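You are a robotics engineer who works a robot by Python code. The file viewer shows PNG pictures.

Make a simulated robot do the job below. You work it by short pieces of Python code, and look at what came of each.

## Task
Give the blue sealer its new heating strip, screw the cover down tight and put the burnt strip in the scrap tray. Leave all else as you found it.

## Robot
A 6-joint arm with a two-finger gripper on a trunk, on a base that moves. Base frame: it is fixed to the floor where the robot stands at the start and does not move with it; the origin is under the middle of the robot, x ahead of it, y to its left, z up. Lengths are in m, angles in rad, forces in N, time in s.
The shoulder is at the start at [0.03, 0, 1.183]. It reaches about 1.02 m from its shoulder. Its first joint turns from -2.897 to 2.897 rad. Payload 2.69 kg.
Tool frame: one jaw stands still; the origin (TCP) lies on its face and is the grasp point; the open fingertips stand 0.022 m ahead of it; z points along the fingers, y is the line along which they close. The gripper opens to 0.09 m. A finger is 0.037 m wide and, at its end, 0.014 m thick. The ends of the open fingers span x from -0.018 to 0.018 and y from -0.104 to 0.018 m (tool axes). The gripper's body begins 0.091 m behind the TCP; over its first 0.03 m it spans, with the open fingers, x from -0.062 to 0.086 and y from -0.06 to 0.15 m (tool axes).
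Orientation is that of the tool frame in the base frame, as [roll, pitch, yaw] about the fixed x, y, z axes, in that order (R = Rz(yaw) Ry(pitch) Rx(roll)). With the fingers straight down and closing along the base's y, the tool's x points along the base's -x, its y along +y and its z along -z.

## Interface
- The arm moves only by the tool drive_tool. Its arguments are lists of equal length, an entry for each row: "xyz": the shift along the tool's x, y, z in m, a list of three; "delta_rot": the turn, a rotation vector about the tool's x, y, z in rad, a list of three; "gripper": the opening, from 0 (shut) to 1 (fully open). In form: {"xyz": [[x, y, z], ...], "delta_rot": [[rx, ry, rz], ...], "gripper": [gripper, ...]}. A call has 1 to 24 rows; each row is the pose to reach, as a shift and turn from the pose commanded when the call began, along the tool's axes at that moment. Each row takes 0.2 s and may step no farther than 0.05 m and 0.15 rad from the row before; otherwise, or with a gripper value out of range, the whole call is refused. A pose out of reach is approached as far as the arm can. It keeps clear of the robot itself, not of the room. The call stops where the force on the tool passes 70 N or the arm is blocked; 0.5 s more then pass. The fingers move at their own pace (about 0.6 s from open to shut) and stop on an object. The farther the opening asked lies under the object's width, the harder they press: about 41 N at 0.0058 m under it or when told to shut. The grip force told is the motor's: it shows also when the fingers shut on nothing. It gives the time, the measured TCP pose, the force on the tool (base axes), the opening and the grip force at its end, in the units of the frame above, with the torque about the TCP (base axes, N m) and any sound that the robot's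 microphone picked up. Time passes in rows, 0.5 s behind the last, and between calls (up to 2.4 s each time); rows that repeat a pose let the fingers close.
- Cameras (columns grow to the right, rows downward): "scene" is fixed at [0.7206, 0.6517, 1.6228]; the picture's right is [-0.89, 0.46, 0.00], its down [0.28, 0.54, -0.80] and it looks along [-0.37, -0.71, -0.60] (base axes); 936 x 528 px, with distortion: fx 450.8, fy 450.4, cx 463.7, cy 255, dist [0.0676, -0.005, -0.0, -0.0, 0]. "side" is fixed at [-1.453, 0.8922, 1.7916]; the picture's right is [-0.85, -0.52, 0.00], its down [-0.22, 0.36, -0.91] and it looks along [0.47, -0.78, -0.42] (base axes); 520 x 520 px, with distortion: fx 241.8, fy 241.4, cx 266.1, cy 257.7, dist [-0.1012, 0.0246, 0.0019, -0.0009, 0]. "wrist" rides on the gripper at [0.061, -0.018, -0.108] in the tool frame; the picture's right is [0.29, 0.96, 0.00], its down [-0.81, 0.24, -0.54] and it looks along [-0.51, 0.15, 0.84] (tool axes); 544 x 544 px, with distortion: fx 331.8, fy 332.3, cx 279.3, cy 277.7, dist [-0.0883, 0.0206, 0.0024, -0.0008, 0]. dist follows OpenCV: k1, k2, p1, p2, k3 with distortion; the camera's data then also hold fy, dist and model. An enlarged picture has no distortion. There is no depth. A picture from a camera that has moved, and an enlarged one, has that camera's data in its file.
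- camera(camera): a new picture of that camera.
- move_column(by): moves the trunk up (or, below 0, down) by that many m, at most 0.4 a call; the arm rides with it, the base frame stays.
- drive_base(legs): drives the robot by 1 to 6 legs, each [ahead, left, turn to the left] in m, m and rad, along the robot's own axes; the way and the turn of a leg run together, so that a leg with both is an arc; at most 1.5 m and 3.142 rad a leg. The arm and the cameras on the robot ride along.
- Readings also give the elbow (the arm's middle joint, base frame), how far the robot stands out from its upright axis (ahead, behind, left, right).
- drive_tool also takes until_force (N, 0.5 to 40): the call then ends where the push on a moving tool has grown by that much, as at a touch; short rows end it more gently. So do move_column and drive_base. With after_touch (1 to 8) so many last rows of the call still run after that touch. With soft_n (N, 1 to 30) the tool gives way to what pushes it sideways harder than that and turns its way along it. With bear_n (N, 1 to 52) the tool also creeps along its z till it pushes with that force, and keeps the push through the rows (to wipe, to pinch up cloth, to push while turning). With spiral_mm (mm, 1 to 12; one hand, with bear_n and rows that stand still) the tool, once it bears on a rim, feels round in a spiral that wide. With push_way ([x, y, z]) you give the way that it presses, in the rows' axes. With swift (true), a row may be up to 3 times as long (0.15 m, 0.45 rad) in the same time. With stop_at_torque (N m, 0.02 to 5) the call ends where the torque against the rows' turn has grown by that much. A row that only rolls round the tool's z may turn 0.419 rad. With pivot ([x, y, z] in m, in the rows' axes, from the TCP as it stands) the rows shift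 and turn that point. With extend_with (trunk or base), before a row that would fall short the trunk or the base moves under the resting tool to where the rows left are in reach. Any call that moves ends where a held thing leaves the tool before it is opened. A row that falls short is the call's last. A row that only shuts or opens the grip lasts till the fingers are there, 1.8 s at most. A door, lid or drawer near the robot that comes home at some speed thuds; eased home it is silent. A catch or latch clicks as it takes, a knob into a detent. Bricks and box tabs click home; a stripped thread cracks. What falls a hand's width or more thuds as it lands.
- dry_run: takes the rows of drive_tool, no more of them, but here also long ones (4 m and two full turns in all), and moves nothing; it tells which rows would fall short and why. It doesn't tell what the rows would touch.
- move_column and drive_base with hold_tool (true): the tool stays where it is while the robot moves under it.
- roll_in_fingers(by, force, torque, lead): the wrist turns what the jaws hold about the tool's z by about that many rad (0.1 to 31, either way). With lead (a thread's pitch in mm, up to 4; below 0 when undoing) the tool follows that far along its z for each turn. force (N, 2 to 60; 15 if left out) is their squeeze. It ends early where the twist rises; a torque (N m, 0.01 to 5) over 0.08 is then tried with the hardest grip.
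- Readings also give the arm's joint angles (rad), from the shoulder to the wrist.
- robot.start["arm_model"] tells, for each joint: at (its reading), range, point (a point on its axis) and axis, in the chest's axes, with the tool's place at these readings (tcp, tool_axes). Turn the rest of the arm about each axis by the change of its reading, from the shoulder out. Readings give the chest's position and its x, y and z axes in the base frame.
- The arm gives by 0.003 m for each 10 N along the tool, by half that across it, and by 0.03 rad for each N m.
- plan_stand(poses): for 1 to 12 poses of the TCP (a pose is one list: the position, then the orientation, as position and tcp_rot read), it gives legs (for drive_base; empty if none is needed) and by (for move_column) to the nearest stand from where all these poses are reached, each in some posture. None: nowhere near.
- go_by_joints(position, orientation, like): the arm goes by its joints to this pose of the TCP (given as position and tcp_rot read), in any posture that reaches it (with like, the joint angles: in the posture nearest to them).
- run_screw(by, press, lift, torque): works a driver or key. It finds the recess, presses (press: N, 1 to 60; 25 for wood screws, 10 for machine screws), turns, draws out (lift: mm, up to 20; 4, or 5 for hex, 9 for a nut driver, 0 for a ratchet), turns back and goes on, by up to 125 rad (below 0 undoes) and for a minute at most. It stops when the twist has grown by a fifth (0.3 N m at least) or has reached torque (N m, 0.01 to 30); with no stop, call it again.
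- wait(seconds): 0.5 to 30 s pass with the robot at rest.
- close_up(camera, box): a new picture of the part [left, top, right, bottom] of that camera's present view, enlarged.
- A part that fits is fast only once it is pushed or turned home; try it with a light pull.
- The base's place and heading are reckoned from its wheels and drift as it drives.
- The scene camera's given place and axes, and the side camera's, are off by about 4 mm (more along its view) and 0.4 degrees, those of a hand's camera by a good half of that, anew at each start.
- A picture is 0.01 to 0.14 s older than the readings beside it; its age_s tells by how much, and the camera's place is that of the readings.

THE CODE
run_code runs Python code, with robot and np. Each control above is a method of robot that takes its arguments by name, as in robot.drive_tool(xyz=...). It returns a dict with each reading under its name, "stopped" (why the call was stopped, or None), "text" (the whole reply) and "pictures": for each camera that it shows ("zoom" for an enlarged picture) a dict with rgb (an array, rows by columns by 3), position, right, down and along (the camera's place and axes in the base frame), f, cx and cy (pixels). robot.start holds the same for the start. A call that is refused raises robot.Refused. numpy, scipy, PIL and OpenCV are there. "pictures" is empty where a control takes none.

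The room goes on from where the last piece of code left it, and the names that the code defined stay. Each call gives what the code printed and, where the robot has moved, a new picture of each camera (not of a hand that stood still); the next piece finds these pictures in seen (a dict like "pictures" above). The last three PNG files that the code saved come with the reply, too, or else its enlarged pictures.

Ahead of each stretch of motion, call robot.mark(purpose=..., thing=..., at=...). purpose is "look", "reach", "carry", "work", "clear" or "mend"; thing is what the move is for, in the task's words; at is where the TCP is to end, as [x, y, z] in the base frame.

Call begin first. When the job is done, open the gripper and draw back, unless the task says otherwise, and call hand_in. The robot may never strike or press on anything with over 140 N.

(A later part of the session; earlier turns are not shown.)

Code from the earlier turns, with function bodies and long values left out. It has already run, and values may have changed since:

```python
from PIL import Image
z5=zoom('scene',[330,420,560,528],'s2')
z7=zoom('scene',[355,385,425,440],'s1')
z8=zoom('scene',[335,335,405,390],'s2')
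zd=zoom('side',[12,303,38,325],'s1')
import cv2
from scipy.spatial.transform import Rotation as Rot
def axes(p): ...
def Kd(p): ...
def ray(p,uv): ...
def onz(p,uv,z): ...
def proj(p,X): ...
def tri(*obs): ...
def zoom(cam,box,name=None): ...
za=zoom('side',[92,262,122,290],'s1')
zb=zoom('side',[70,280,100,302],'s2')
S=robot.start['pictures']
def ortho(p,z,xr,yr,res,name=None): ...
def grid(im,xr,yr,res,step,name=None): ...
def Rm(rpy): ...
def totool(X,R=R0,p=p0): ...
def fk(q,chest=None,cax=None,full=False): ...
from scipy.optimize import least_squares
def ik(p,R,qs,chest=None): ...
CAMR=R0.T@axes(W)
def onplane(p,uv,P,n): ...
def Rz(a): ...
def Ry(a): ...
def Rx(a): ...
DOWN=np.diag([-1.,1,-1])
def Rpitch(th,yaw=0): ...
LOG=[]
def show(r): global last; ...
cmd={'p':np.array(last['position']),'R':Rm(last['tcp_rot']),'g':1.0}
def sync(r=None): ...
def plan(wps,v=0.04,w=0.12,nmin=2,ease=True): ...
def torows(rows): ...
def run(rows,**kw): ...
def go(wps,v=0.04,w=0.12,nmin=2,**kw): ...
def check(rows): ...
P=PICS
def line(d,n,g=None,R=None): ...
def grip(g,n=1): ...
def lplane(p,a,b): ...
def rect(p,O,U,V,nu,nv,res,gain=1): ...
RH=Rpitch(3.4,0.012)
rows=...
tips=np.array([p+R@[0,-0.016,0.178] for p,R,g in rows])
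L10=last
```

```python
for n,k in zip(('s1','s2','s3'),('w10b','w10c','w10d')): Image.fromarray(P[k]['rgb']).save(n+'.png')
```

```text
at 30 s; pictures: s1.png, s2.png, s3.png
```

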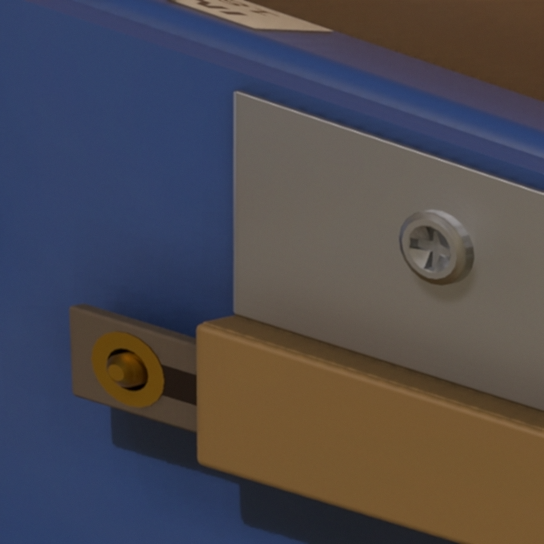

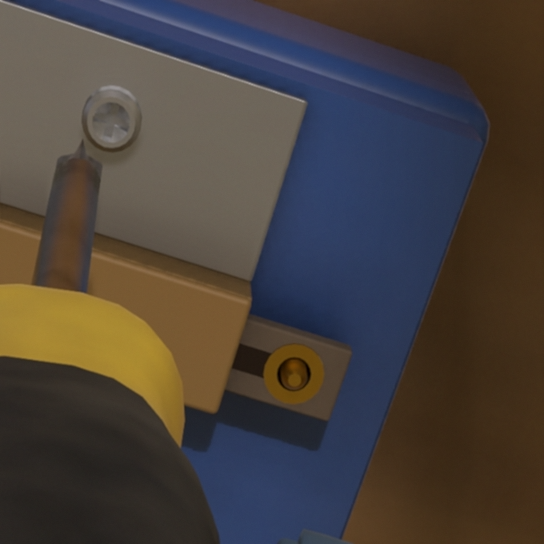

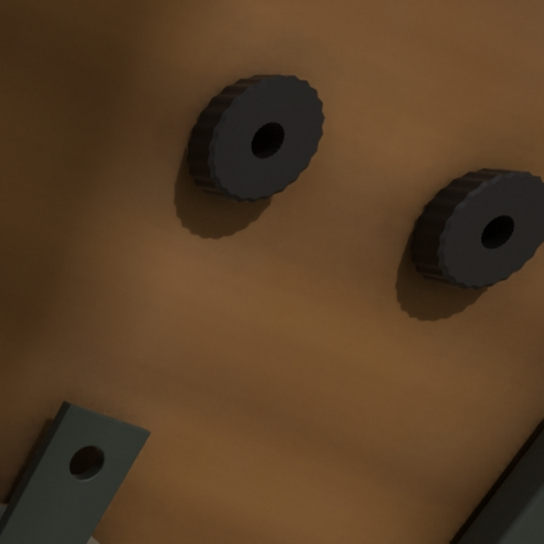

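```python
OBS=[]
def ob(name,p,uv,sig=1.5): OBS.append((name,p,uv,sig))
def grp(p):
    if np.allclose(p['position'],S['scene']['position'],atol=1e-3): return 'scene'
    if np.allclose(p['position'],S['side']['position'],atol=1e-3): return 'side'
    return tuple(np.round(np.r_[p['position'],p['along']],4))
for n,l in {
 'scrA':[(z7,(474.5,191)),(za,(254,215)),(P['w2a'],(143,185)),(P['w10a'],(299,180)),(P['sc10'],(476,419))],
 'scrB':[(z8,(483,246)),(za,(463,135)),(P['w10b'],(429,249))],
 'eyeA':[(z7,(403,387.5)),(P['w2a'],(309.5,362.5)),(P['w10c'],(294,373.5))],
 'eyeB':[(z8,(311,156)),(P['w10b'],(128,369.5))],
 'pinA':[(z7,(402,379)),(za,(156,218)),(P['w2a'],(307,369)),(P['w10c'],(294,380))],
 'pinB':[(z8,(310,150)),(za,(500,89)),(P['w10b'],(115.5,373))],
 'plA':[(z7,(575,291)),(za,(216,246)),(P['w2a'],(298,166)),(P['w10c'],(306,101))],
 'plB':[(z8,(493,154)),(P['w10b'],(234,92))],
 'chA_far':[(z7,(338,358)),(P['w2a'],(252,389)),(P['w10c'],(217,413))],
 'chA_near':[(z7,(432,319)),(P['w2a'],(269,313)),(P['w10c'],(251,301))],
 'chB_far':[(z8,(281,195)),(P['w10b'],(197,462))],
 'chB_near':[(z8,(365,167)),(P['w10b'],(197,325))],
 'deckA':[(z7,(638,408)),(za,(163,270)),(P['w2a'],(443,192))],
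 'knob1':[(z5,(631,347)),(zb,(357,267)),(P['w2b'],(207,151)),(P['w10d'],(267.5,140))],
 'knob2':[(z5,(722,513)),(zb,(192,336)),(P['w2b'],(433.5,227.5)),(P['w10d'],(498,232))],
 'barhole':[(z5,(441,446)),(zb,(275,219)),(P['w2b'],(90,421)),(P['w10d'],(87,463))],
 'tipcollar10':[(P['sc10'],(446,255)),(P['sd10'],(285,295)),(P['w10a'],(250,263))],
 'sdtip0':[(P['w3b'],(270,488)),(P['w2d'],(305,387)),(zd,(168,171))],
 'cube1':[(P['w3c'],(108,148)),(P['w4b'],(344,113)),(zd,(178,375))],
 'standb':[(P['w3c'],(106,279)),(P['w4b'],(190,490))],
}.items():
    for p,uv in l: ob(n,p,uv,4 if n in('tipcollar10','cube1','sdtip0') else 1.5)
def cam_adj(p,par):
    g=grp(p);R=axes(p);o=np.array(p['position'],float)
    if isinstance(g,str):
        d=par[g];return o+d[:3],Rot.from_rotvec(d[3:]).as_matrix()@R
    m=par['mount'];d=par.get(g,np.zeros(6))
    return o+R@m[:3]+d[:3],Rot.from_rotvec(d[3:]).as_matrix()@R@Rot.from_rotvec(m[3:]).as_matrix()
SAMEZ=[('scrA','scrB'),('eyeA','eyeB'),('pinA','pinB'),('plA','plB'),('knob1','knob2'),('chA_far','chB_far'),('chA_near','chB_near'),('chA_far','chA_near')]
EXTRA=[]
def BA(verbose=True):
    global PAR,PTS
    names=sorted({o[0] for o in OBS});gs=['scene','side','mount']+sorted({grp(o[1]) for o in OBS if not isinstance(grp(o[1]),str)})
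    X0=np.array([tri(*[(o[1],o[2]) for o in OBS if o[0]==n])[0] for n in names])
    sg={'scene':[.006]*3+[.007]*3,'side':[.006]*3+[.007]*3,'mount':[.002,.002,.003]+[.004]*3}
    pre=[]
    for n,p,uv,s in OBS:
        K,d=Kd(p);pre.append((names.index(n),grp(p),axes(p),np.array(p['position'],float),cv2.undistortPoints(np.array([[uv]],float),K,d)[0,0],p['f']/s))
    def unpack(x): return {g:x[6*i:6*i+6] for i,g in enumerate(gs)},x[6*len(gs):].reshape(-1,3)
    def f(x):
        par,X=unpack(x);res=[];RM={g:Rot.from_rotvec(par[g][3:]).as_matrix() for g in gs}
        for i,g,R,o,nn,w in pre:
            if isinstance(g,str): o2=o+par[g][:3];R2=RM[g]@R
            else: o2=o+R@par['mount'][:3]+par[g][:3];R2=RM[g]@R@RM['mount']
            c=R2.T@(X[i]-o2);res+=list((c[:2]/c[2]-nn)*w)
        for g in gs: res+=list(par[g]/np.array(sg.get(g,[.0008]*3+[.0015]*3)))
        for a,b in SAMEZ: res.append((X[names.index(a),2]-X[names.index(b),2])/0.0003)
        D=dict(zip(names,X))
        for e in EXTRA: res.append(e(D))
        return np.array(res)
    s=least_squares(f,np.r_[np.zeros(6*len(gs)),X0.ravel()],loss='soft_l1',x_scale=0.002)
    PAR,X=unpack(s.x);PTS=dict(zip(names,X))
    if verbose:
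        for g in gs: print(g if isinstance(g,str) else g[:3],PAR[g]*1e3)
        for n in names: print(n,PTS[n])
        rr=s.fun[:2*len(OBS)].reshape(-1,2)
        print('big',[(o[0],o[2],r.round(1).tolist()) for o,r in zip(OBS,rr) if abs(r).max()>2])
def A(p):
    o,R=cam_adj(p,PAR);q=dict(p);q['position']=o;q['right'],q['down'],q['along']=R.T;return q
BA()
R10=Rm(L10['tcp_rot']);p10=np.array(L10['position'])
print('collar in tool',totool(PTS['tipcollar10'],R10,p10))
tip,e=tri((A(P['sc10']),(453,301)),(A(P['sd10']),(292,316)));print('tip',tip,e,totool(tip,R10,p10), proj(A(P['w10a']),tip))
_,n1=lplane(A(P['sc10']),(446,255),(410,45));_,n2=lplane(A(P['sd10']),(285,295),(236.5,159));_,n3=lplane(A(P['w10a']),(251.5,243),(222,428))
d=np.cross(n1,n2);d/=np.linalg.norm(d);print('dir',d, d@n3)
```

```text
scene [-1.3232  0.0454 -3.8623 -3.0284  0.2703  2.731 ]
side [-2.0412  2.239   1.3813 -1.9497 -4.0503  1.1685]
mount [-0.1738  0.2498 -3.645   1.3282  1.4909  1.4525]
(np.float64(0.391), np.float64(0.72), np.float64(1.0677)) [-0.2523 -0.3073 -0.5261 -0.3424  0.7655  0.0064]
(np.float64(0.4594), np.float64(0.2026), np.float64(1.1572)) [ 0.7679  0.0077  0.217   0.176  -0.7293  0.0138]
(np.float64(0.5115), np.float64(0.7006), np.float64(0.9405)) [ 0.1695  0.2786  0.451   0.2603 -0.1982 -0.011 ]
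(np.float64(0.55), np.float64(0.1192), np.float64(1.1732)) [-0.4967 -0.022  -0.1306  0.079   0.4481 -0.1848]
barhole [0.5934 0.3113 0.8152]
chA_far [0.6418 0.1485 0.8717]
chA_near [0.6232 0.1487 0.8717]
chB_far [ 0.6409 -0.0276  0.8717]
chB_near [ 0.6224 -0.0273  0.8717]
cube1 [0.5086 0.7599 0.8234]
deckA [0.5927 0.1771 0.8596]
eyeA [0.6327 0.1587 0.8698]
eyeB [ 0.6317 -0.0376  0.8698]
knob1 [0.5032 0.3115 0.8153]
knob2 [0.5037 0.3868 0.8153]
pinA [0.6328 0.1587 0.8726]
pinB [ 0.6318 -0.0378  0.8726]
plA [0.5947 0.1486 0.8611]
plB [ 0.5939 -0.0272  0.8612]
scrA [0.6054 0.1209 0.8654]
scrB [0.6048 0.0006 0.8654]
sdtip0 [0.7493 0.7123 0.8068]
standb [0.5735 0.7879 0.804 ]
tipcollar10 [0.6052 0.1182 0.9096]
big [('chA_near', (269, 313), [-2.3, 0.2])]
collar in tool [ 0.0047 -0.0183  0.1547]
tip [0.6052 0.1177 0.8949] [0.0008036294730369498, 0.0008036294730370219] [ 0.0047 -0.0188  0.1694] [[253.0548 227.82  ]]
dir [0.0093 0.0199 0.9998] 0.00258015819473073
at 30 s; pictures: none, as the robot has not moved
```

```python
SA=PTS['scrA'].copy();SB=PTS['scrB'].copy()
dp=SA+[0,0,0.006]-tip
robot.mark(purpose='reach',thing='front cover screw',at=(cmd['p']+dp).tolist())
r=go([(cmd['p']+dp,DOWN,None)],v=0.015)
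def trio(tag,X,s=0.02,save=True,cams=('wrist','scene','side')):
    out=[]
    for i,c in enumerate(cams):
        base=robot.camera(camera=c)['pictures'][c]
        u=proj(A(base),X)[0];dist=(np.array(X)-base['position'])@np.array(base['along']);h=max(base['f']*s/dist,{'wrist':15,'scene':15,'side':10}[c])
        H,Wd=base['rgb'].shape[:2]
        box=[int(max(0,u[0]-h)),int(max(0,u[1]-h)),int(min(Wd,u[0]+h)),int(min(H,u[1]+h))]
        z=zoom(c,box,'s%d'%(i+1) if save else None);P[tag+c]=z;out.append(z)
    return out
a,b,c=trio('A1',SA+[0,0,0.005])
print([proj(A(z),[SA+[0,0,0.006],SA+[0,0,0.0207]]) for z in(a,b,c)])
```

```text
t 31.3 stopped None pos [0.6094, 0.1384, 1.0397] rot [3.14, -0.002, -3.141] F [0.2, 0.6, -1.3] T [0.03, 0.02, 0.0] w 0.0322 g 40.4 q [-0.002, 0.473, 0.0, 1.911, 0.002, 0.754, 0.0]
  >> ["joints allow a turn about the tool's z of: [2.967, -2.967]"]
  err mm [ 3.2511 -1.8048 -1.8482] mrad [1.5921 2.0005 0.5911]
[array([[279.296 , 278.7605],
       [267.738 , 319.6155]]), array([[473.4491, 262.2507],
       [461.6164, 189.3377]]), array([[265.3878, 264.4017],
       [258.0399, 241.8566]])]
at 31 s; pictures: scene, wrist, side, s1.png, s2.png, s3.png
```

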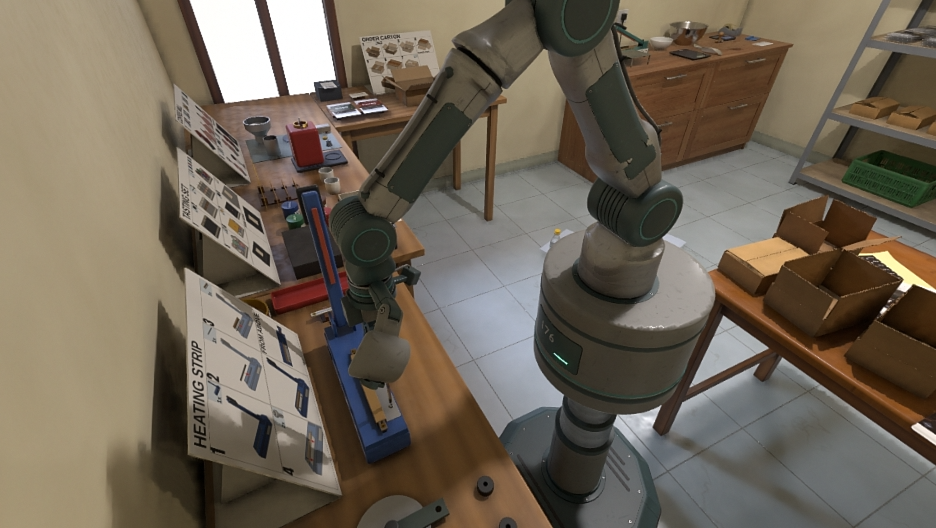

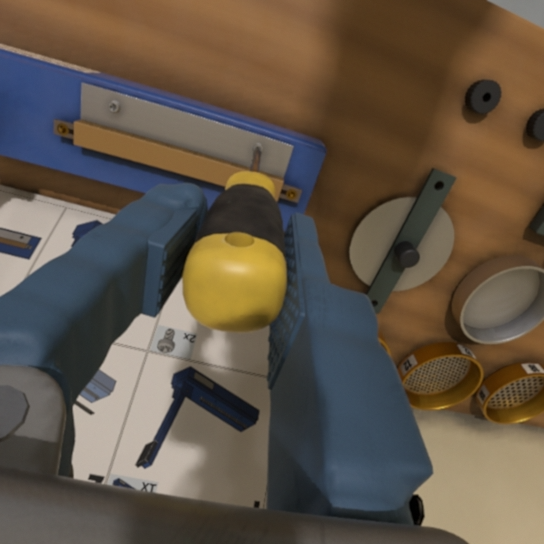

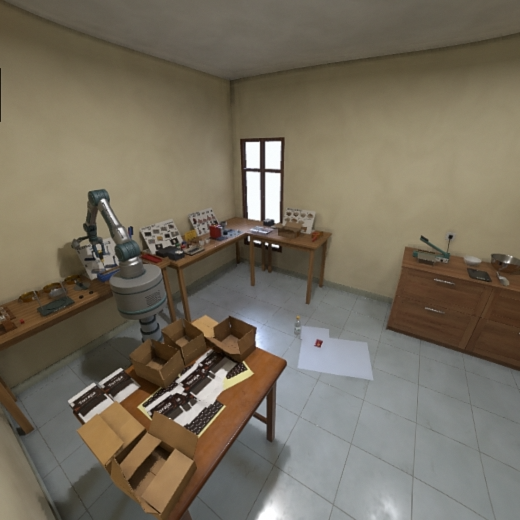

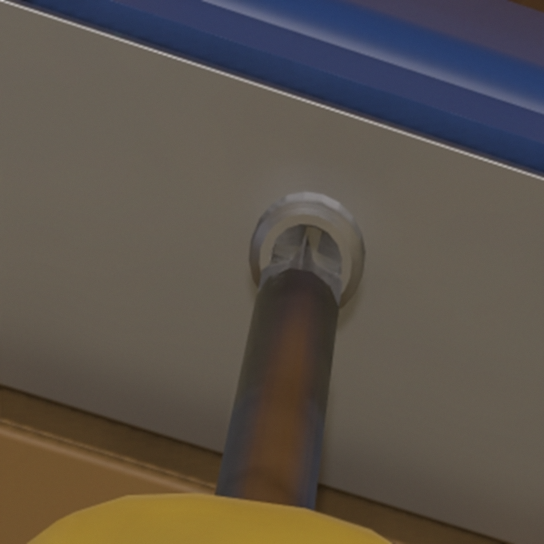

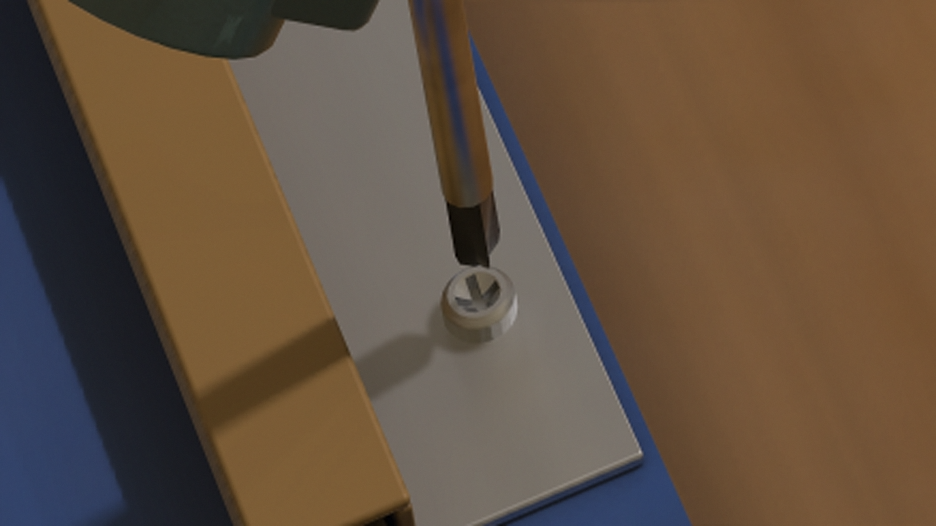

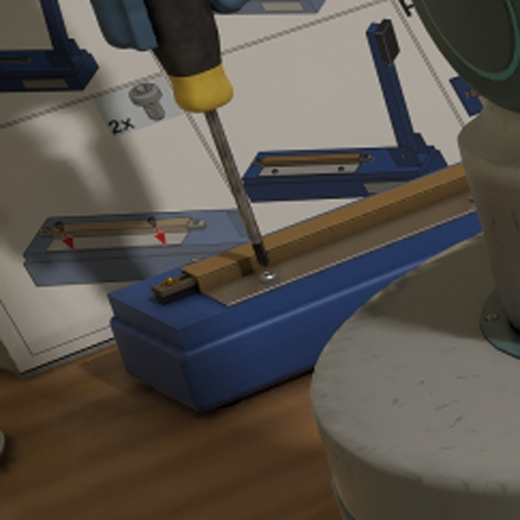

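```python
HOVA=(cmd['p'].copy(),np.array(last['position']))
robot.mark(purpose='work',thing='front cover screw',at=(cmd['p']+[0,0,-0.005]).tolist())
r=show(robot.run_screw(by=-30,press=14));print(r['text'])
sync()
a,b,c=trio('A2',SA+[0,0,0.005])
```

```text
Traceback (most recent call last):
  File "code36", line 4, in <module>
    r=show(robot.run_screw(by=-30,press=14));print(r['text'])
           ~~~~~~~~~~~~~~~^^^^^^^^^^^^^^^^^
Refused: null is not a number from 0 to 20
at 31 s; pictures: none, as the robot has not moved
```

```python
try:
    r=show(robot.run_screw(by=-30,press=14,lift=4))
except robot.Refused as e:
    print('refused',e)
    r=show(robot.run_screw(by=-30,press=14,lift=4,torque=2.0))
print(r['text'])
sync()
a,b,c=trio('A2',SA+[0,0,0.005])
```

```text
t 88.0 stopped None pos [0.602, 0.1204, 1.0406] rot [3.034, 0.031, -0.97] F [-1.0, -0.3, -0.9] T [-0.03, 0.0, -0.01] w 0.0322 g 40.5 q [0.017, 0.513, 0.0, 1.85, -0.051, 0.881, -2.155]
  >> ['turned: -4.939']
clock: 88.0
position: [0.602, 0.1204, 1.0406]
tcp_rot: [3.034, 0.031, -0.97]
ft_force: [-1.0, -0.3, -0.9]
torque: [-0.03, 0.0, -0.01]
gripper_width: 0.0322
grip_force: 40.5
joint angles: [0.017, 0.513, 0.0, 1.85, -0.051, 0.881, -2.155]
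elbow: [0.3343, 0.1345, 1.5195]
trunk travel left (down, up): [-0.252, 0.288]
robot x, y, heading: [0.0718, 0.1382, -0.001]
stands out: [0.62, 0.27, 0.27, 0.27]
chest position: [0.0728, 0.1375, 1.1824]
chest axes: [[1.0, -0.0002, -0.003], [0.0002, 1.0, 0.0001], [0.003, -0.0001, 1.0]]
turned: -4.939
at 88 s; pictures: scene, wrist, side, s1.png, s2.png, s3.png
```

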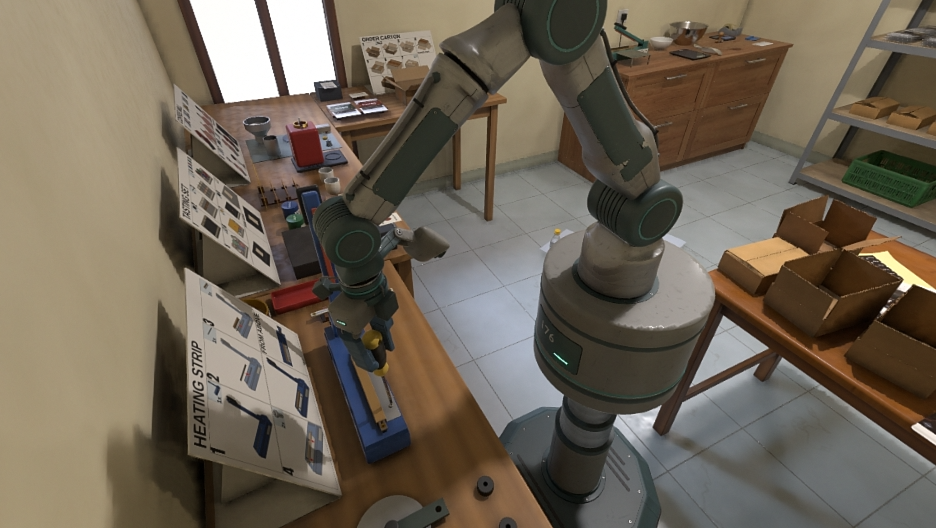

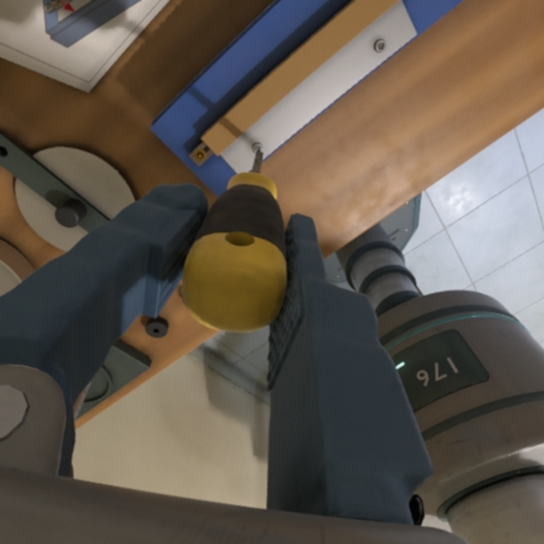

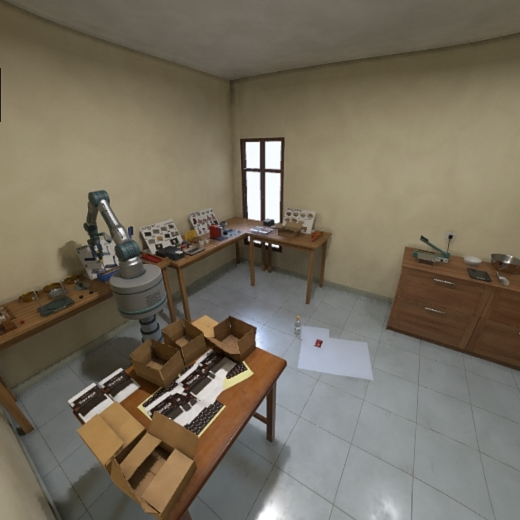

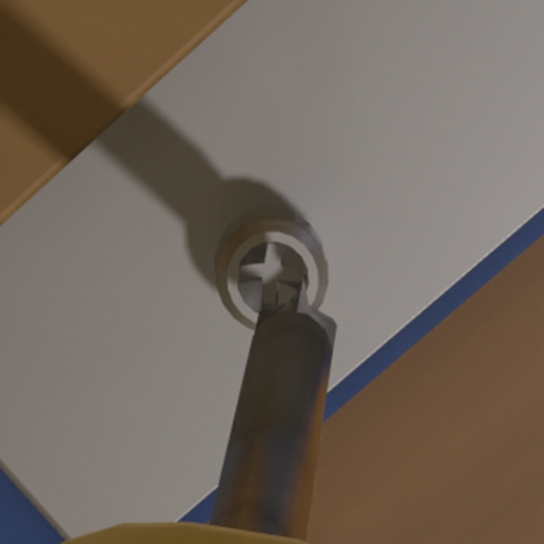

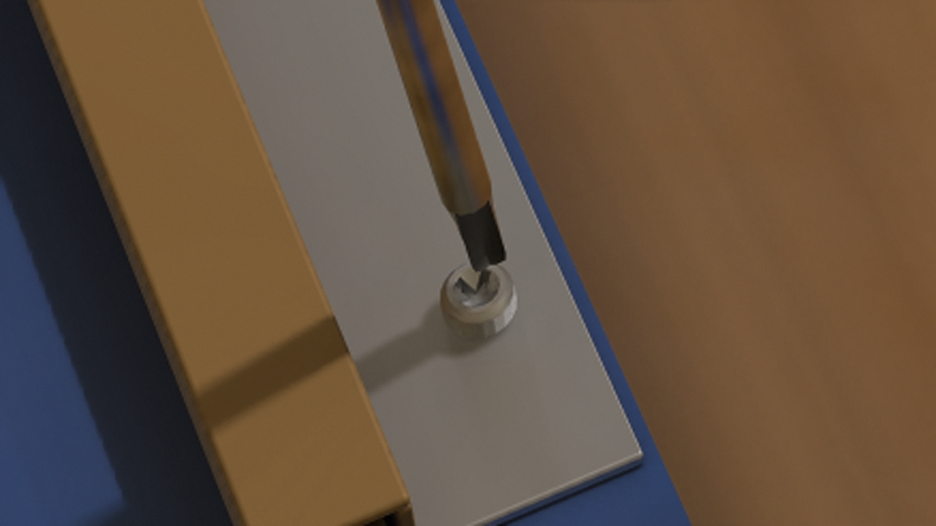

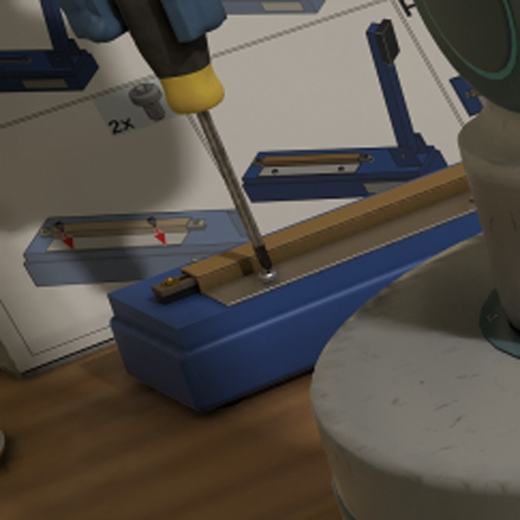

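```python
def crop(p,box,k=4,gain=1.0,name=None,ticks=10):
    l,t,r_,b_=box
    im=np.clip(255*(p['rgb'][t:b_,l:r_].astype(float)/255*gain),0,255).astype('u1')
    im=cv2.resize(im,None,fx=k,fy=k,interpolation=cv2.INTER_CUBIC)
    for x in range((l//ticks+1)*ticks,r_,ticks):
        X=int((x-l+0.5)*k);cv2.line(im,(X,0),(X,6),(0,255,255),1)
        if x%(2*ticks)==0: cv2.putText(im,str(x),(X-12,18),0,0.4,(0,255,255))
    for y in range((t//ticks+1)*ticks,b_,ticks):
        Y=int((y-t+0.5)*k);cv2.line(im,(0,Y),(6,Y),(0,255,255),1)
        if y%(2*ticks)==0: cv2.putText(im,str(y),(8,Y+4),0,0.4,(0,255,255))
    if name: Image.fromarray(im).save(name+'.png')
    return im
i1=crop(P['A1wrist'],(230,180,380,360),4,1.7);i2=crop(P['A2wrist'],(200,200,350,380),4,1.7)
Image.fromarray(np.hstack([i1,i2])).save('s1.png')
i1=crop(P['A1scene'],(410,170,560,350),4,1.7);i2=crop(P['A2scene'],(410,170,560,350),4,1.7)
Image.fromarray(np.hstack([i1,i2])).save('s2.png')
P['A2b']=zoom('wrist',[355,15,425,85],'s3')
P['A2c']=zoom('wrist',[145,105,235,195])
```

```text
at 88 s; pictures: s1.png, s2.png, s3.png
```

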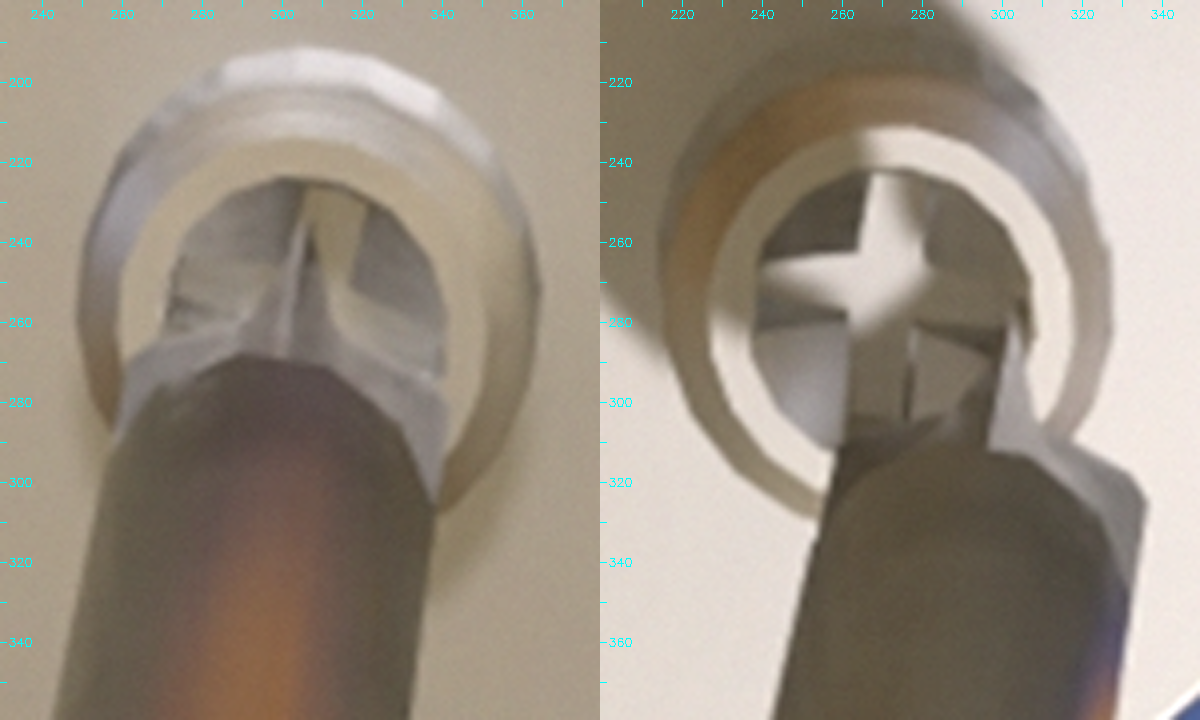

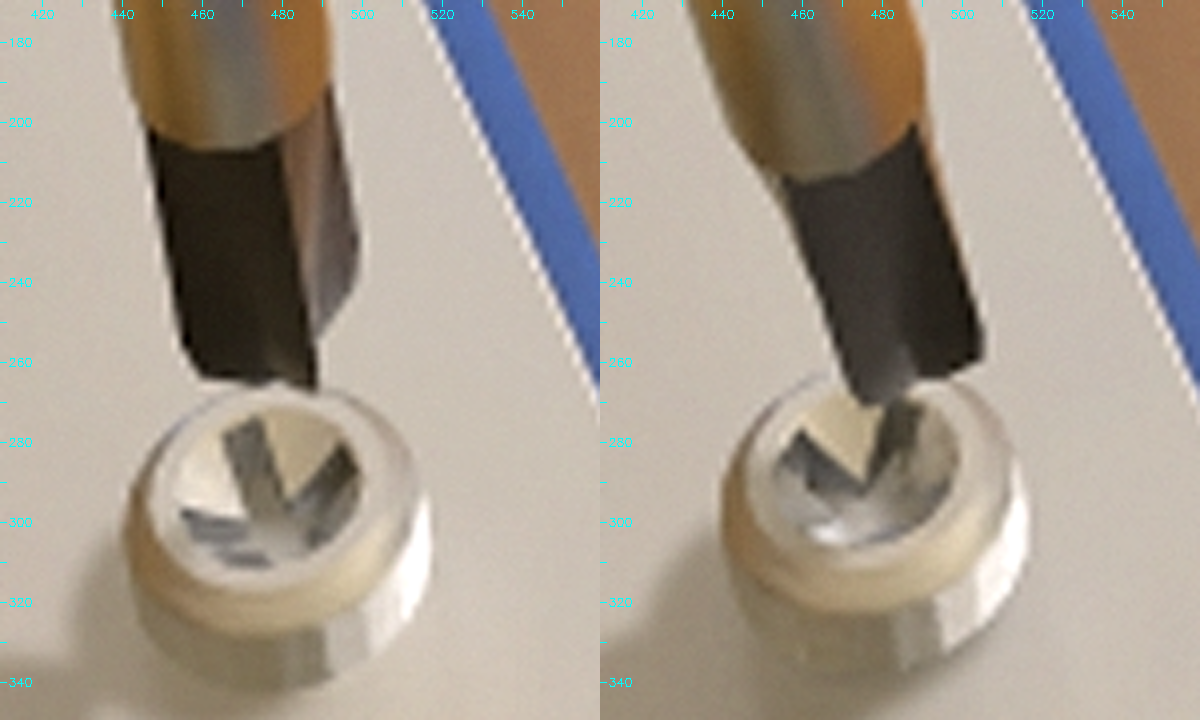

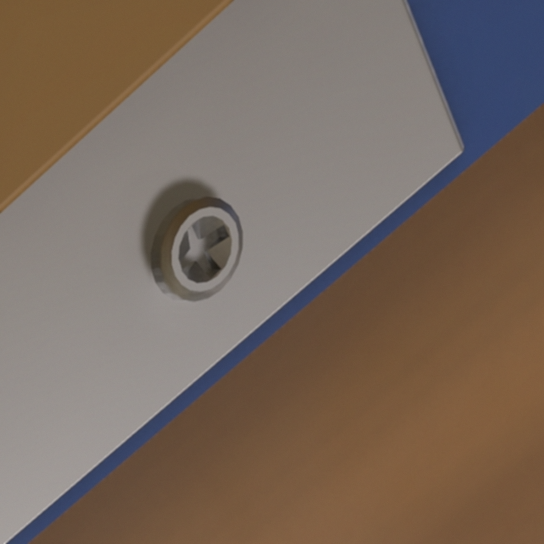

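```python
LA1,LA2=LOG[-2],LOG[-1]
def register(p,obs,sp=0.0015,sr=0.002):
    """refine one wrist shot on known points; obs: (picture, uv, X)"""
    g=grp(p)
    def f(d):
        PAR[g]=d
        return np.r_[np.concatenate([(proj(A(q),X)[0]-uv)/1.5 for q,uv,X in obs]),d[:3]/sp,d[3:]/sr]
    s=least_squares(f,np.zeros(6),x_scale=1e-3,diff_step=None);PAR[g]=s.x;print('reg',s.x*1e3,s.fun[:-6].round(1));return s.x
register(P['A1wrist'],[(P['A1wrist'],(306,259),SA)])
register(P['A2wrist'],[(P['A2wrist'],(273,276),SA+[0,0,0.0007]),(P['A2b'],(205,248),SB),(P['A2b'],(463,151),PTS['plB'])])
MOUNT=np.array([0.0598,-0.0172,-0.1086])
def campose(p):
    R=axes(p)@CAMR.T;return np.array(p['position'])-R@MOUNT,R
def fkr(L): return fk(np.array(L['joint angles']),L['chest position'],L['chest axes'])
for L,w,s_,uw,us in [(L10,P['w10a'],P['sc10'],(250,263),(446,250)),(LA1,P['A1wrist'],P['A1scene'],(297,307),(467,187)),(LA2,P['A2wrist'],P['A2scene'],(291,350),(466,195))]:
    X,e=tri((A(w),uw),(A(s_),us));pc,Rc=campose(w);pf,Rf=fkr(L)
    print(X,np.round(e,4),'read',totool(X,Rm(L['tcp_rot']),np.array(L['position'])),'cam',totool(X,Rc,pc),'fk',totool(X,Rf,pf))
_,n1=lplane(A(P['A2scene']),(466,195),(402,0));_,n2=lplane(A(P['A2side']),(258,247),(204,112))
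d=np.cross(n1,n2);d/=np.linalg.norm(d);print('dir',d,Rm(LA2['tcp_rot']).T@-d)
```

```text
reg [ 0.676  -1.3911  0.1372 -0.7141 -0.3611 -0.1428] [-0.1  0. ]
reg [ 0.5698 -0.5949  1.1955 -0.6434 -0.253   1.9809] [ 0.1  0.1 -0.3  1.4  0.2 -1.5]
[0.605  0.1181 0.9112] [0.0002 0.0002] read [ 0.0049 -0.0183  0.1532] cam [ 0.0056 -0.0181  0.1536] fk [ 0.0034 -0.0204  0.1547]
[0.6047 0.1211 0.8864] [0.0001 0.0001] read [ 0.0044 -0.0175  0.1533] cam [ 0.0036 -0.0197  0.1558] fk [ 0.0036 -0.0203  0.1559]
[0.6047 0.1209 0.8848] [0.0002 0.0002] read [ 0.0059 -0.0192  0.1545] cam [ 0.005  -0.0163  0.1534] fk [ 0.0071 -0.0189  0.1548]
dir [0.0954 0.02   0.9952] [-0.0066 -0.0175  0.9998]
at 88 s; pictures: none, as the robot has not moved
```

```python
TIP=np.array([0.0048,-0.0188,0.1695])
def ctip(): return cmd['p']+cmd['R']@TIP
OFF=ctip()-np.array([0.6032,0.1206,0.8694]);print(OFF)
def tp(X,yaw,g=0.0):
    R=Rz(yaw)@DOWN;return (np.array(X)+OFF-R@TIP,R,g)
def yaws(a,b,step=0.41):
    L=abs(b-a);n=max(2,int(np.ceil(L/step+0.8)));s=np.ones(n)
    if n>=3: s[0]=s[-1]=0.6
    return a+(b-a)*np.cumsum(s)/s.sum()
H=np.array([SA[0],SA[1],0.872])
rows=[tp(H,2.10)]+[tp(H,y) for y in yaws(2.10,-2.68)]
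print(len(rows),robot.dry_run(**torows(rows))['text'][:300])
r=run(rows)
a,b,c=trio('A3',SA+[0,0,0.005])
```

```text
[-0.0011  0.0005  0.0006]
14 would fall short: row 10, 11, 12, 13, 14 (row 10: joint 6 at its end (1 is at the shoulder); short by 0.004 m and 1.92 rad; another posture of the arm reaches the last pose; with extend_with the robot looks for a place from which the rows are in reach)
Traceback (most recent call last):
  File "code40", line 14, in <module>
    r=run(rows)
  File "code14", line 33, in run
    r=show(robot.drive_tool(**torows(part),**kw))
           ~~~~~~~~~~~~~~~~^^^^^^^^^^^^^^^^^^^^^
Refused: row 2 steps farther than a row can; nothing moved
at 88 s; pictures: scene, wrist, side
```

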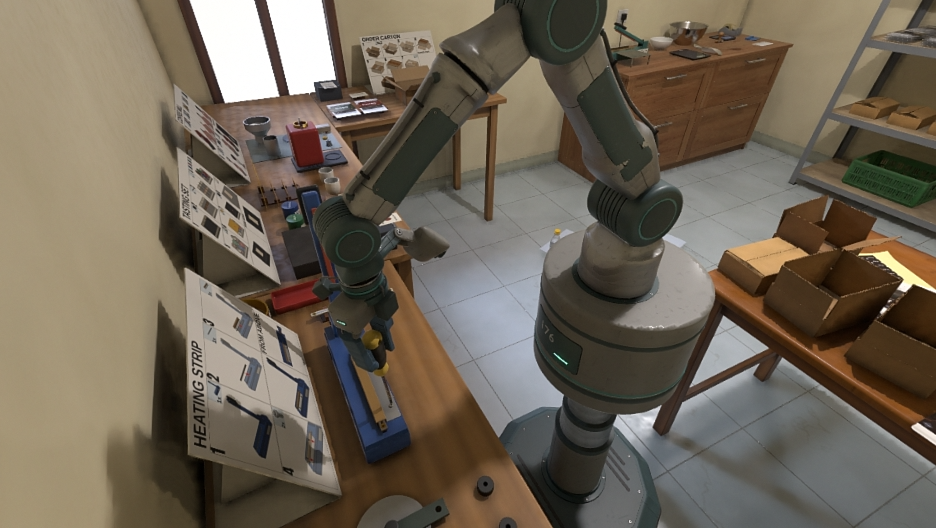

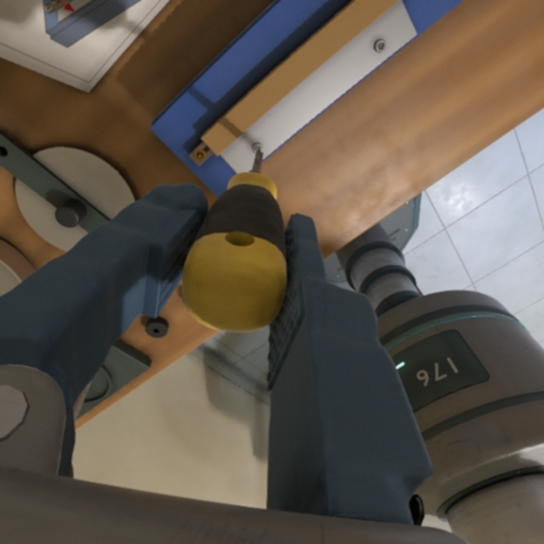

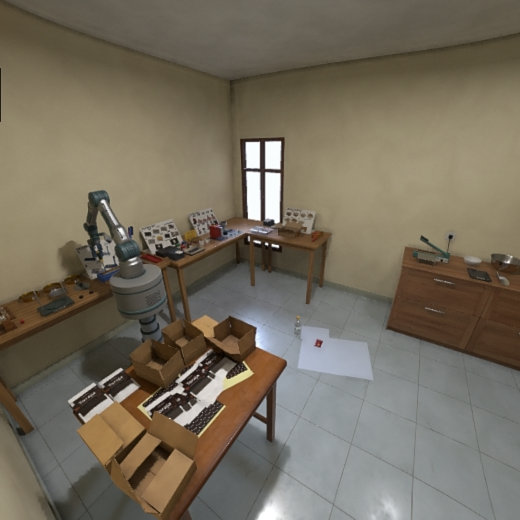

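```python
ST={'yaw':2.10}
r=go([tp(H,2.10)],w=0.08)
a0,b0,c0=trio('A3',SA+[0,0,0.005],save=False)
def strokes(seq,**kw):
    """seq: (tip position in the room, yaw); tool upright, pivot at the tip"""
    t0=ctip();y0=ST['yaw']
    xyz=[np.round(cmd['R'].T@(np.array(X)+OFF-t0),7).tolist() for X,y in seq]
    rot=[[0,0,float(-(y-y0))] for X,y in seq]
    r=show(robot.drive_tool(xyz=xyz,delta_rot=rot,gripper=[0.0]*len(seq),pivot=TIP.tolist(),**kw))
    if not r['stopped']:
        cmd['p'],cmd['R'],_=tp(*seq[-1]);ST['yaw']=seq[-1][1]
    return r
r=strokes([(H,y) for y in yaws(2.10,-2.68)])
a,b,c=trio('A4',SA+[0,0,0.005],save=False)
def pair(ps,X,h=90,k=3,gain=1.6,name=None):
    ims=[]
    for p in ps:
        u=proj(A(p),X)[0].astype(int);Hh,Ww=p['rgb'].shape[:2]
        u=np.clip(u,h,[Ww-h,Hh-h])
        ims.append(crop(p,(u[0]-h,u[1]-h,u[0]+h,u[1]+h),k,gain))
    im=np.hstack(ims)
    if name: Image.fromarray(im).save(name+'.png')
    return im
pair([a0,a],SA+[0,0,0.008],name='s1');pair([b0,b],SA+[0,0,0.008],name='s2');
```

```text
t 89.0 stopped None pos [0.5865, 0.1169, 1.0427] rot [3.138, -0.005, -1.04] F [0.6, -0.2, -0.8] T [-0.02, 0.01, 0.01] w 0.0322 g 40.9 q [0.044, 0.433, 0.0, 1.983, -0.009, 0.724, -2.138]
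  >> ["joints allow a turn about the tool's z of: [5.061, -0.873]"]
  err mm [0.869  0.871  0.6055] mrad [-6.1302  0.5721  1.5837]
Traceback (most recent call last):
  File "code41", line 14, in <module>
    r=strokes([(H,y) for y in yaws(2.10,-2.68)])
  File "code41", line 10, in strokes
    r=show(robot.drive_tool(xyz=xyz,delta_rot=rot,gripper=[0.0]*len(seq),pivot=TIP.tolist(),**kw))
           ~~~~~~~~~~~~~~~~^^^^^^^^^^^^^^^^^^^^^^^^^^^^^^^^^^^^^^^^^^^^^^^^^^^^^^^^^^^^^^^^^^^^^^
Refused: row 1 steps farther than a row can; nothing moved
at 89 s; pictures: scene, wrist, side, 109_zoom.png, 111_zoom.png, 113_zoom.png
```

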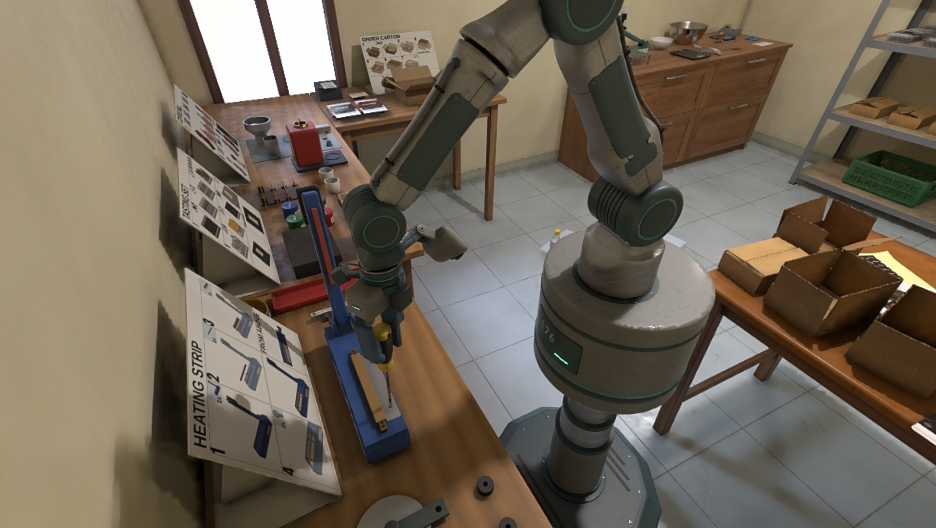

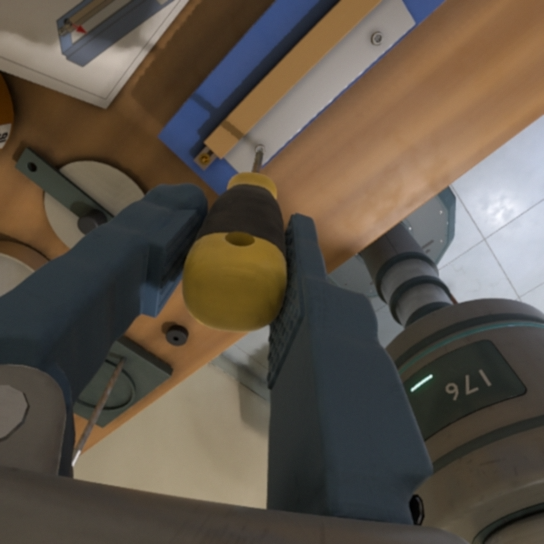

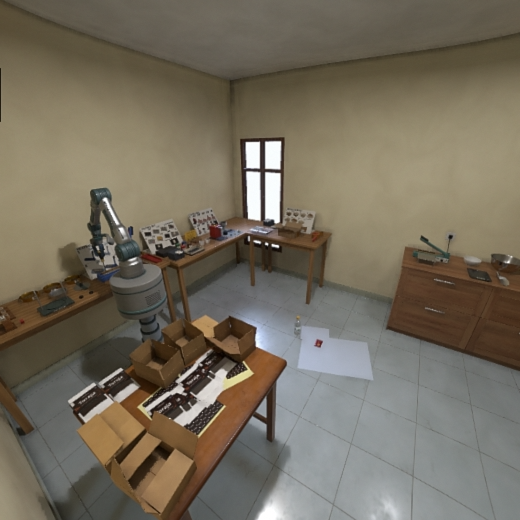

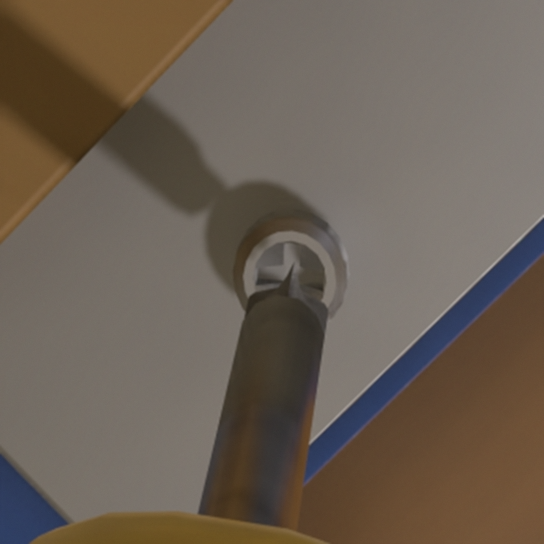

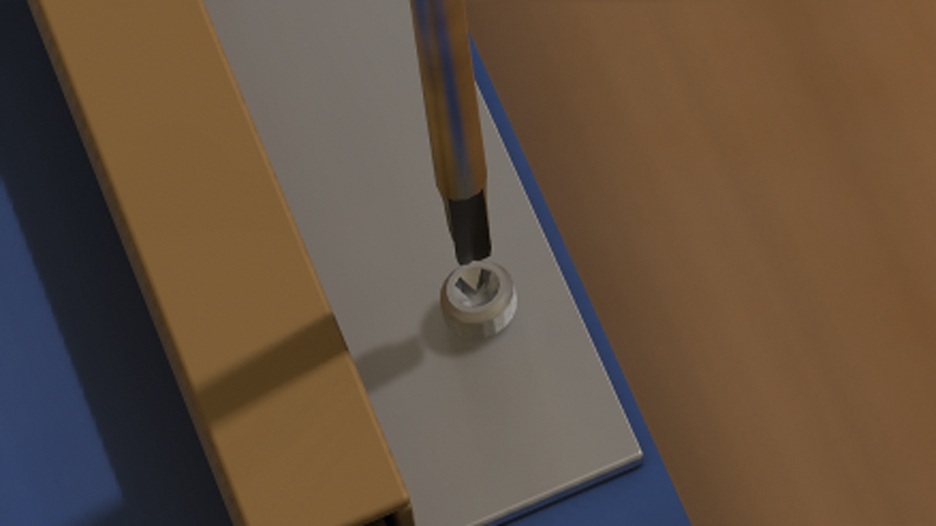

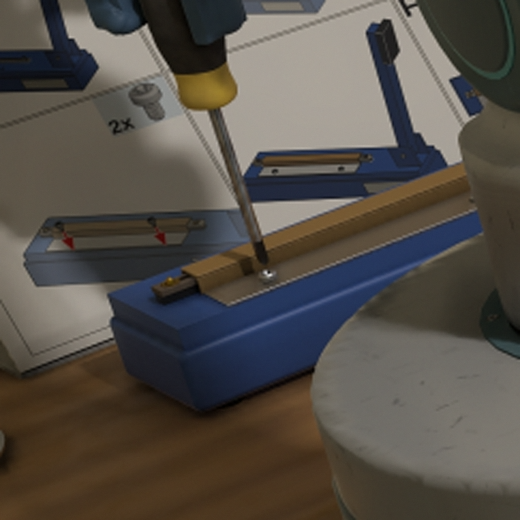

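```python
r=strokes([(H,y) for y in yaws(2.10,-2.68,0.36)],swift=True)
a,b,c=trio('A4',SA+[0,0,0.005],save=False)
def pair(ps,X,h=90,k=3,gain=1.6,name=None):
    ims=[]
    for p in ps:
        u=proj(A(p),X)[0].astype(int);Hh,Ww=p['rgb'].shape[:2]
        u=np.clip(u,h,[Ww-h,Hh-h])
        ims.append(crop(p,(u[0]-h,u[1]-h,u[0]+h,u[1]+h),k,gain))
    im=np.hstack(ims)
    if name: Image.fromarray(im).save(name+'.png')
    return im
pair([a0,a],SA+[0,0,0.008],name='s1');pair([b0,b],SA+[0,0,0.008],name='s2');
```

```text
t 92.7 stopped None pos [0.6092, 0.1017, 1.0405] rot [3.139, -0.001, 0.468] F [-0.4, -0.5, -1.2] T [-0.03, 0.0, -0.01] w 0.0322 g 41.4 q [0.07, 0.475, 0.0, 1.911, -0.005, 0.752, 2.608]
  >> ["joints allow a turn about the tool's z of: [0.349, -5.585]"]
at 93 s; pictures: scene, wrist, side, s1.png, s2.png
```

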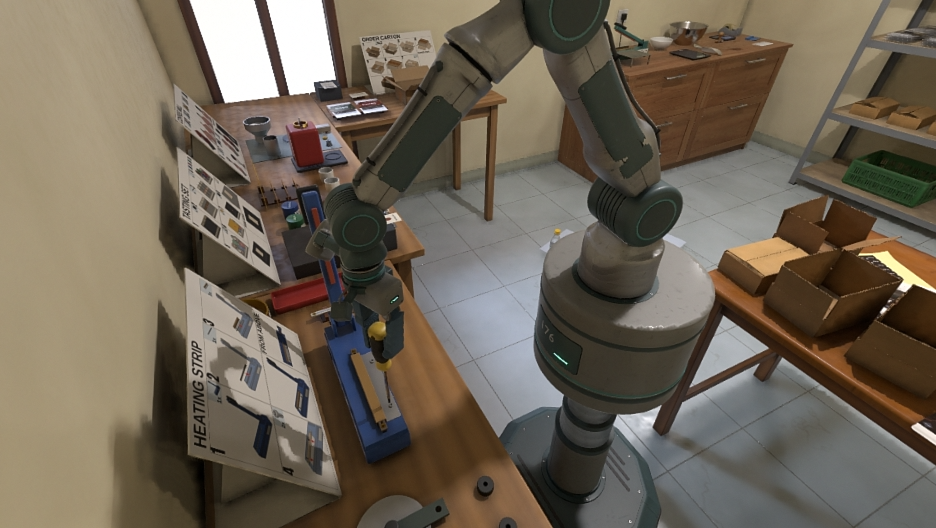

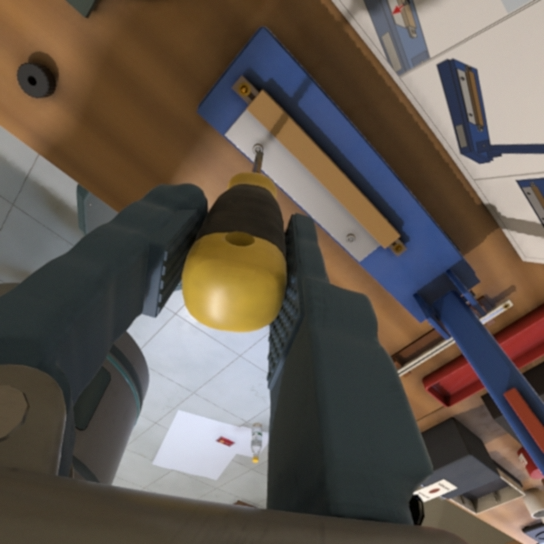

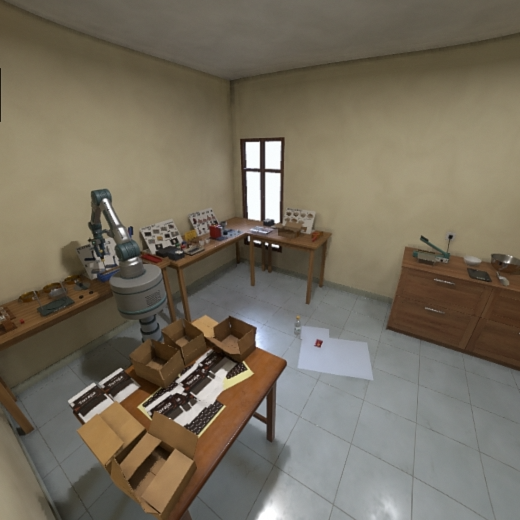

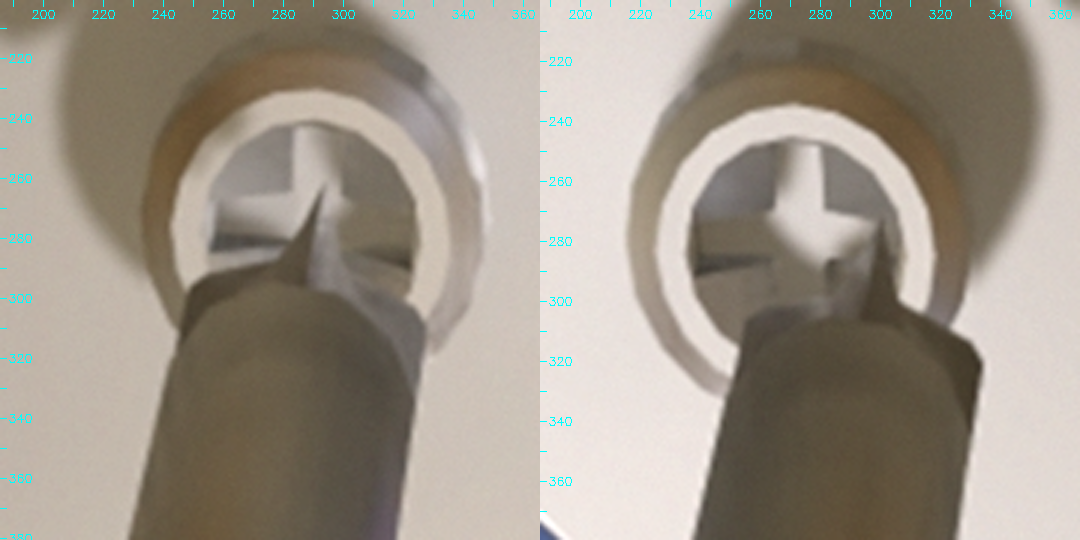

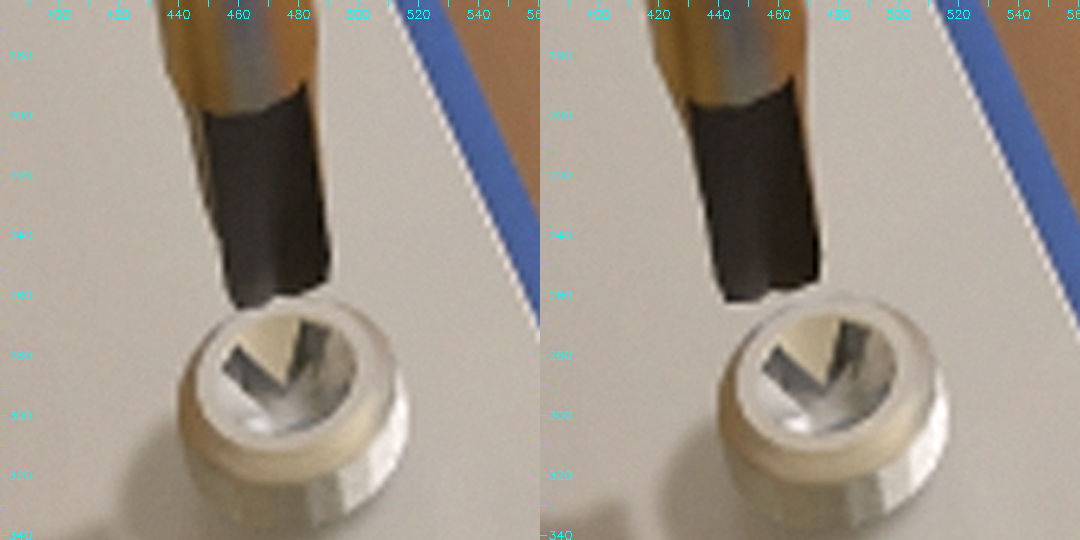

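```python
def tipoff(w,us,uc,s_,uc_s,screw):
    register(w,[(w,us,screw)],sp=0.003,sr=0.001)
    X,e=tri((A(w),uc),(A(s_),uc_s));return X,e
X3,e=tipoff(a0,(290.5,275),(284,334),b0,(461,180.5),SA+[0,0,0.0007]);print(X3-H,e)
X4,e=tipoff(a,(272,280),(290.5,345),b,(445,177.5),SA+[0,0,0.0007]);print(X4-H,e)
R3=Rz(2.10)@DOWN;R4=Rz(-2.68)@DOWN
dl=np.linalg.solve((R4-R3)[:2,:2],(X4-X3)[:2]);print('pivot error',dl,'offset',(X3-H)[:2]-R3[:2,:2]@dl)
P['A4d']=zoom('wrist',[385,285,544,425],'s1')
```

```text
reg [ 0.622   0.4267  0.0047  0.0137 -0.0199 -0.0047] [-0. -0.]
[-0.0003 -0.0003  0.0154] [9.568428838121146e-05, 9.568428838104521e-05]
reg [ 0.9784 -0.1585 -0.1605 -0.0046 -0.0322  0.0038] [ 0. -0.]
[ 0.0013 -0.0021  0.0147] [6.103315079655709e-05, 6.103315079646183e-05]
pivot error [-0.001   0.0014] offset [ 0.0015 -0.0004]
at 93 s; pictures: s1.png
```

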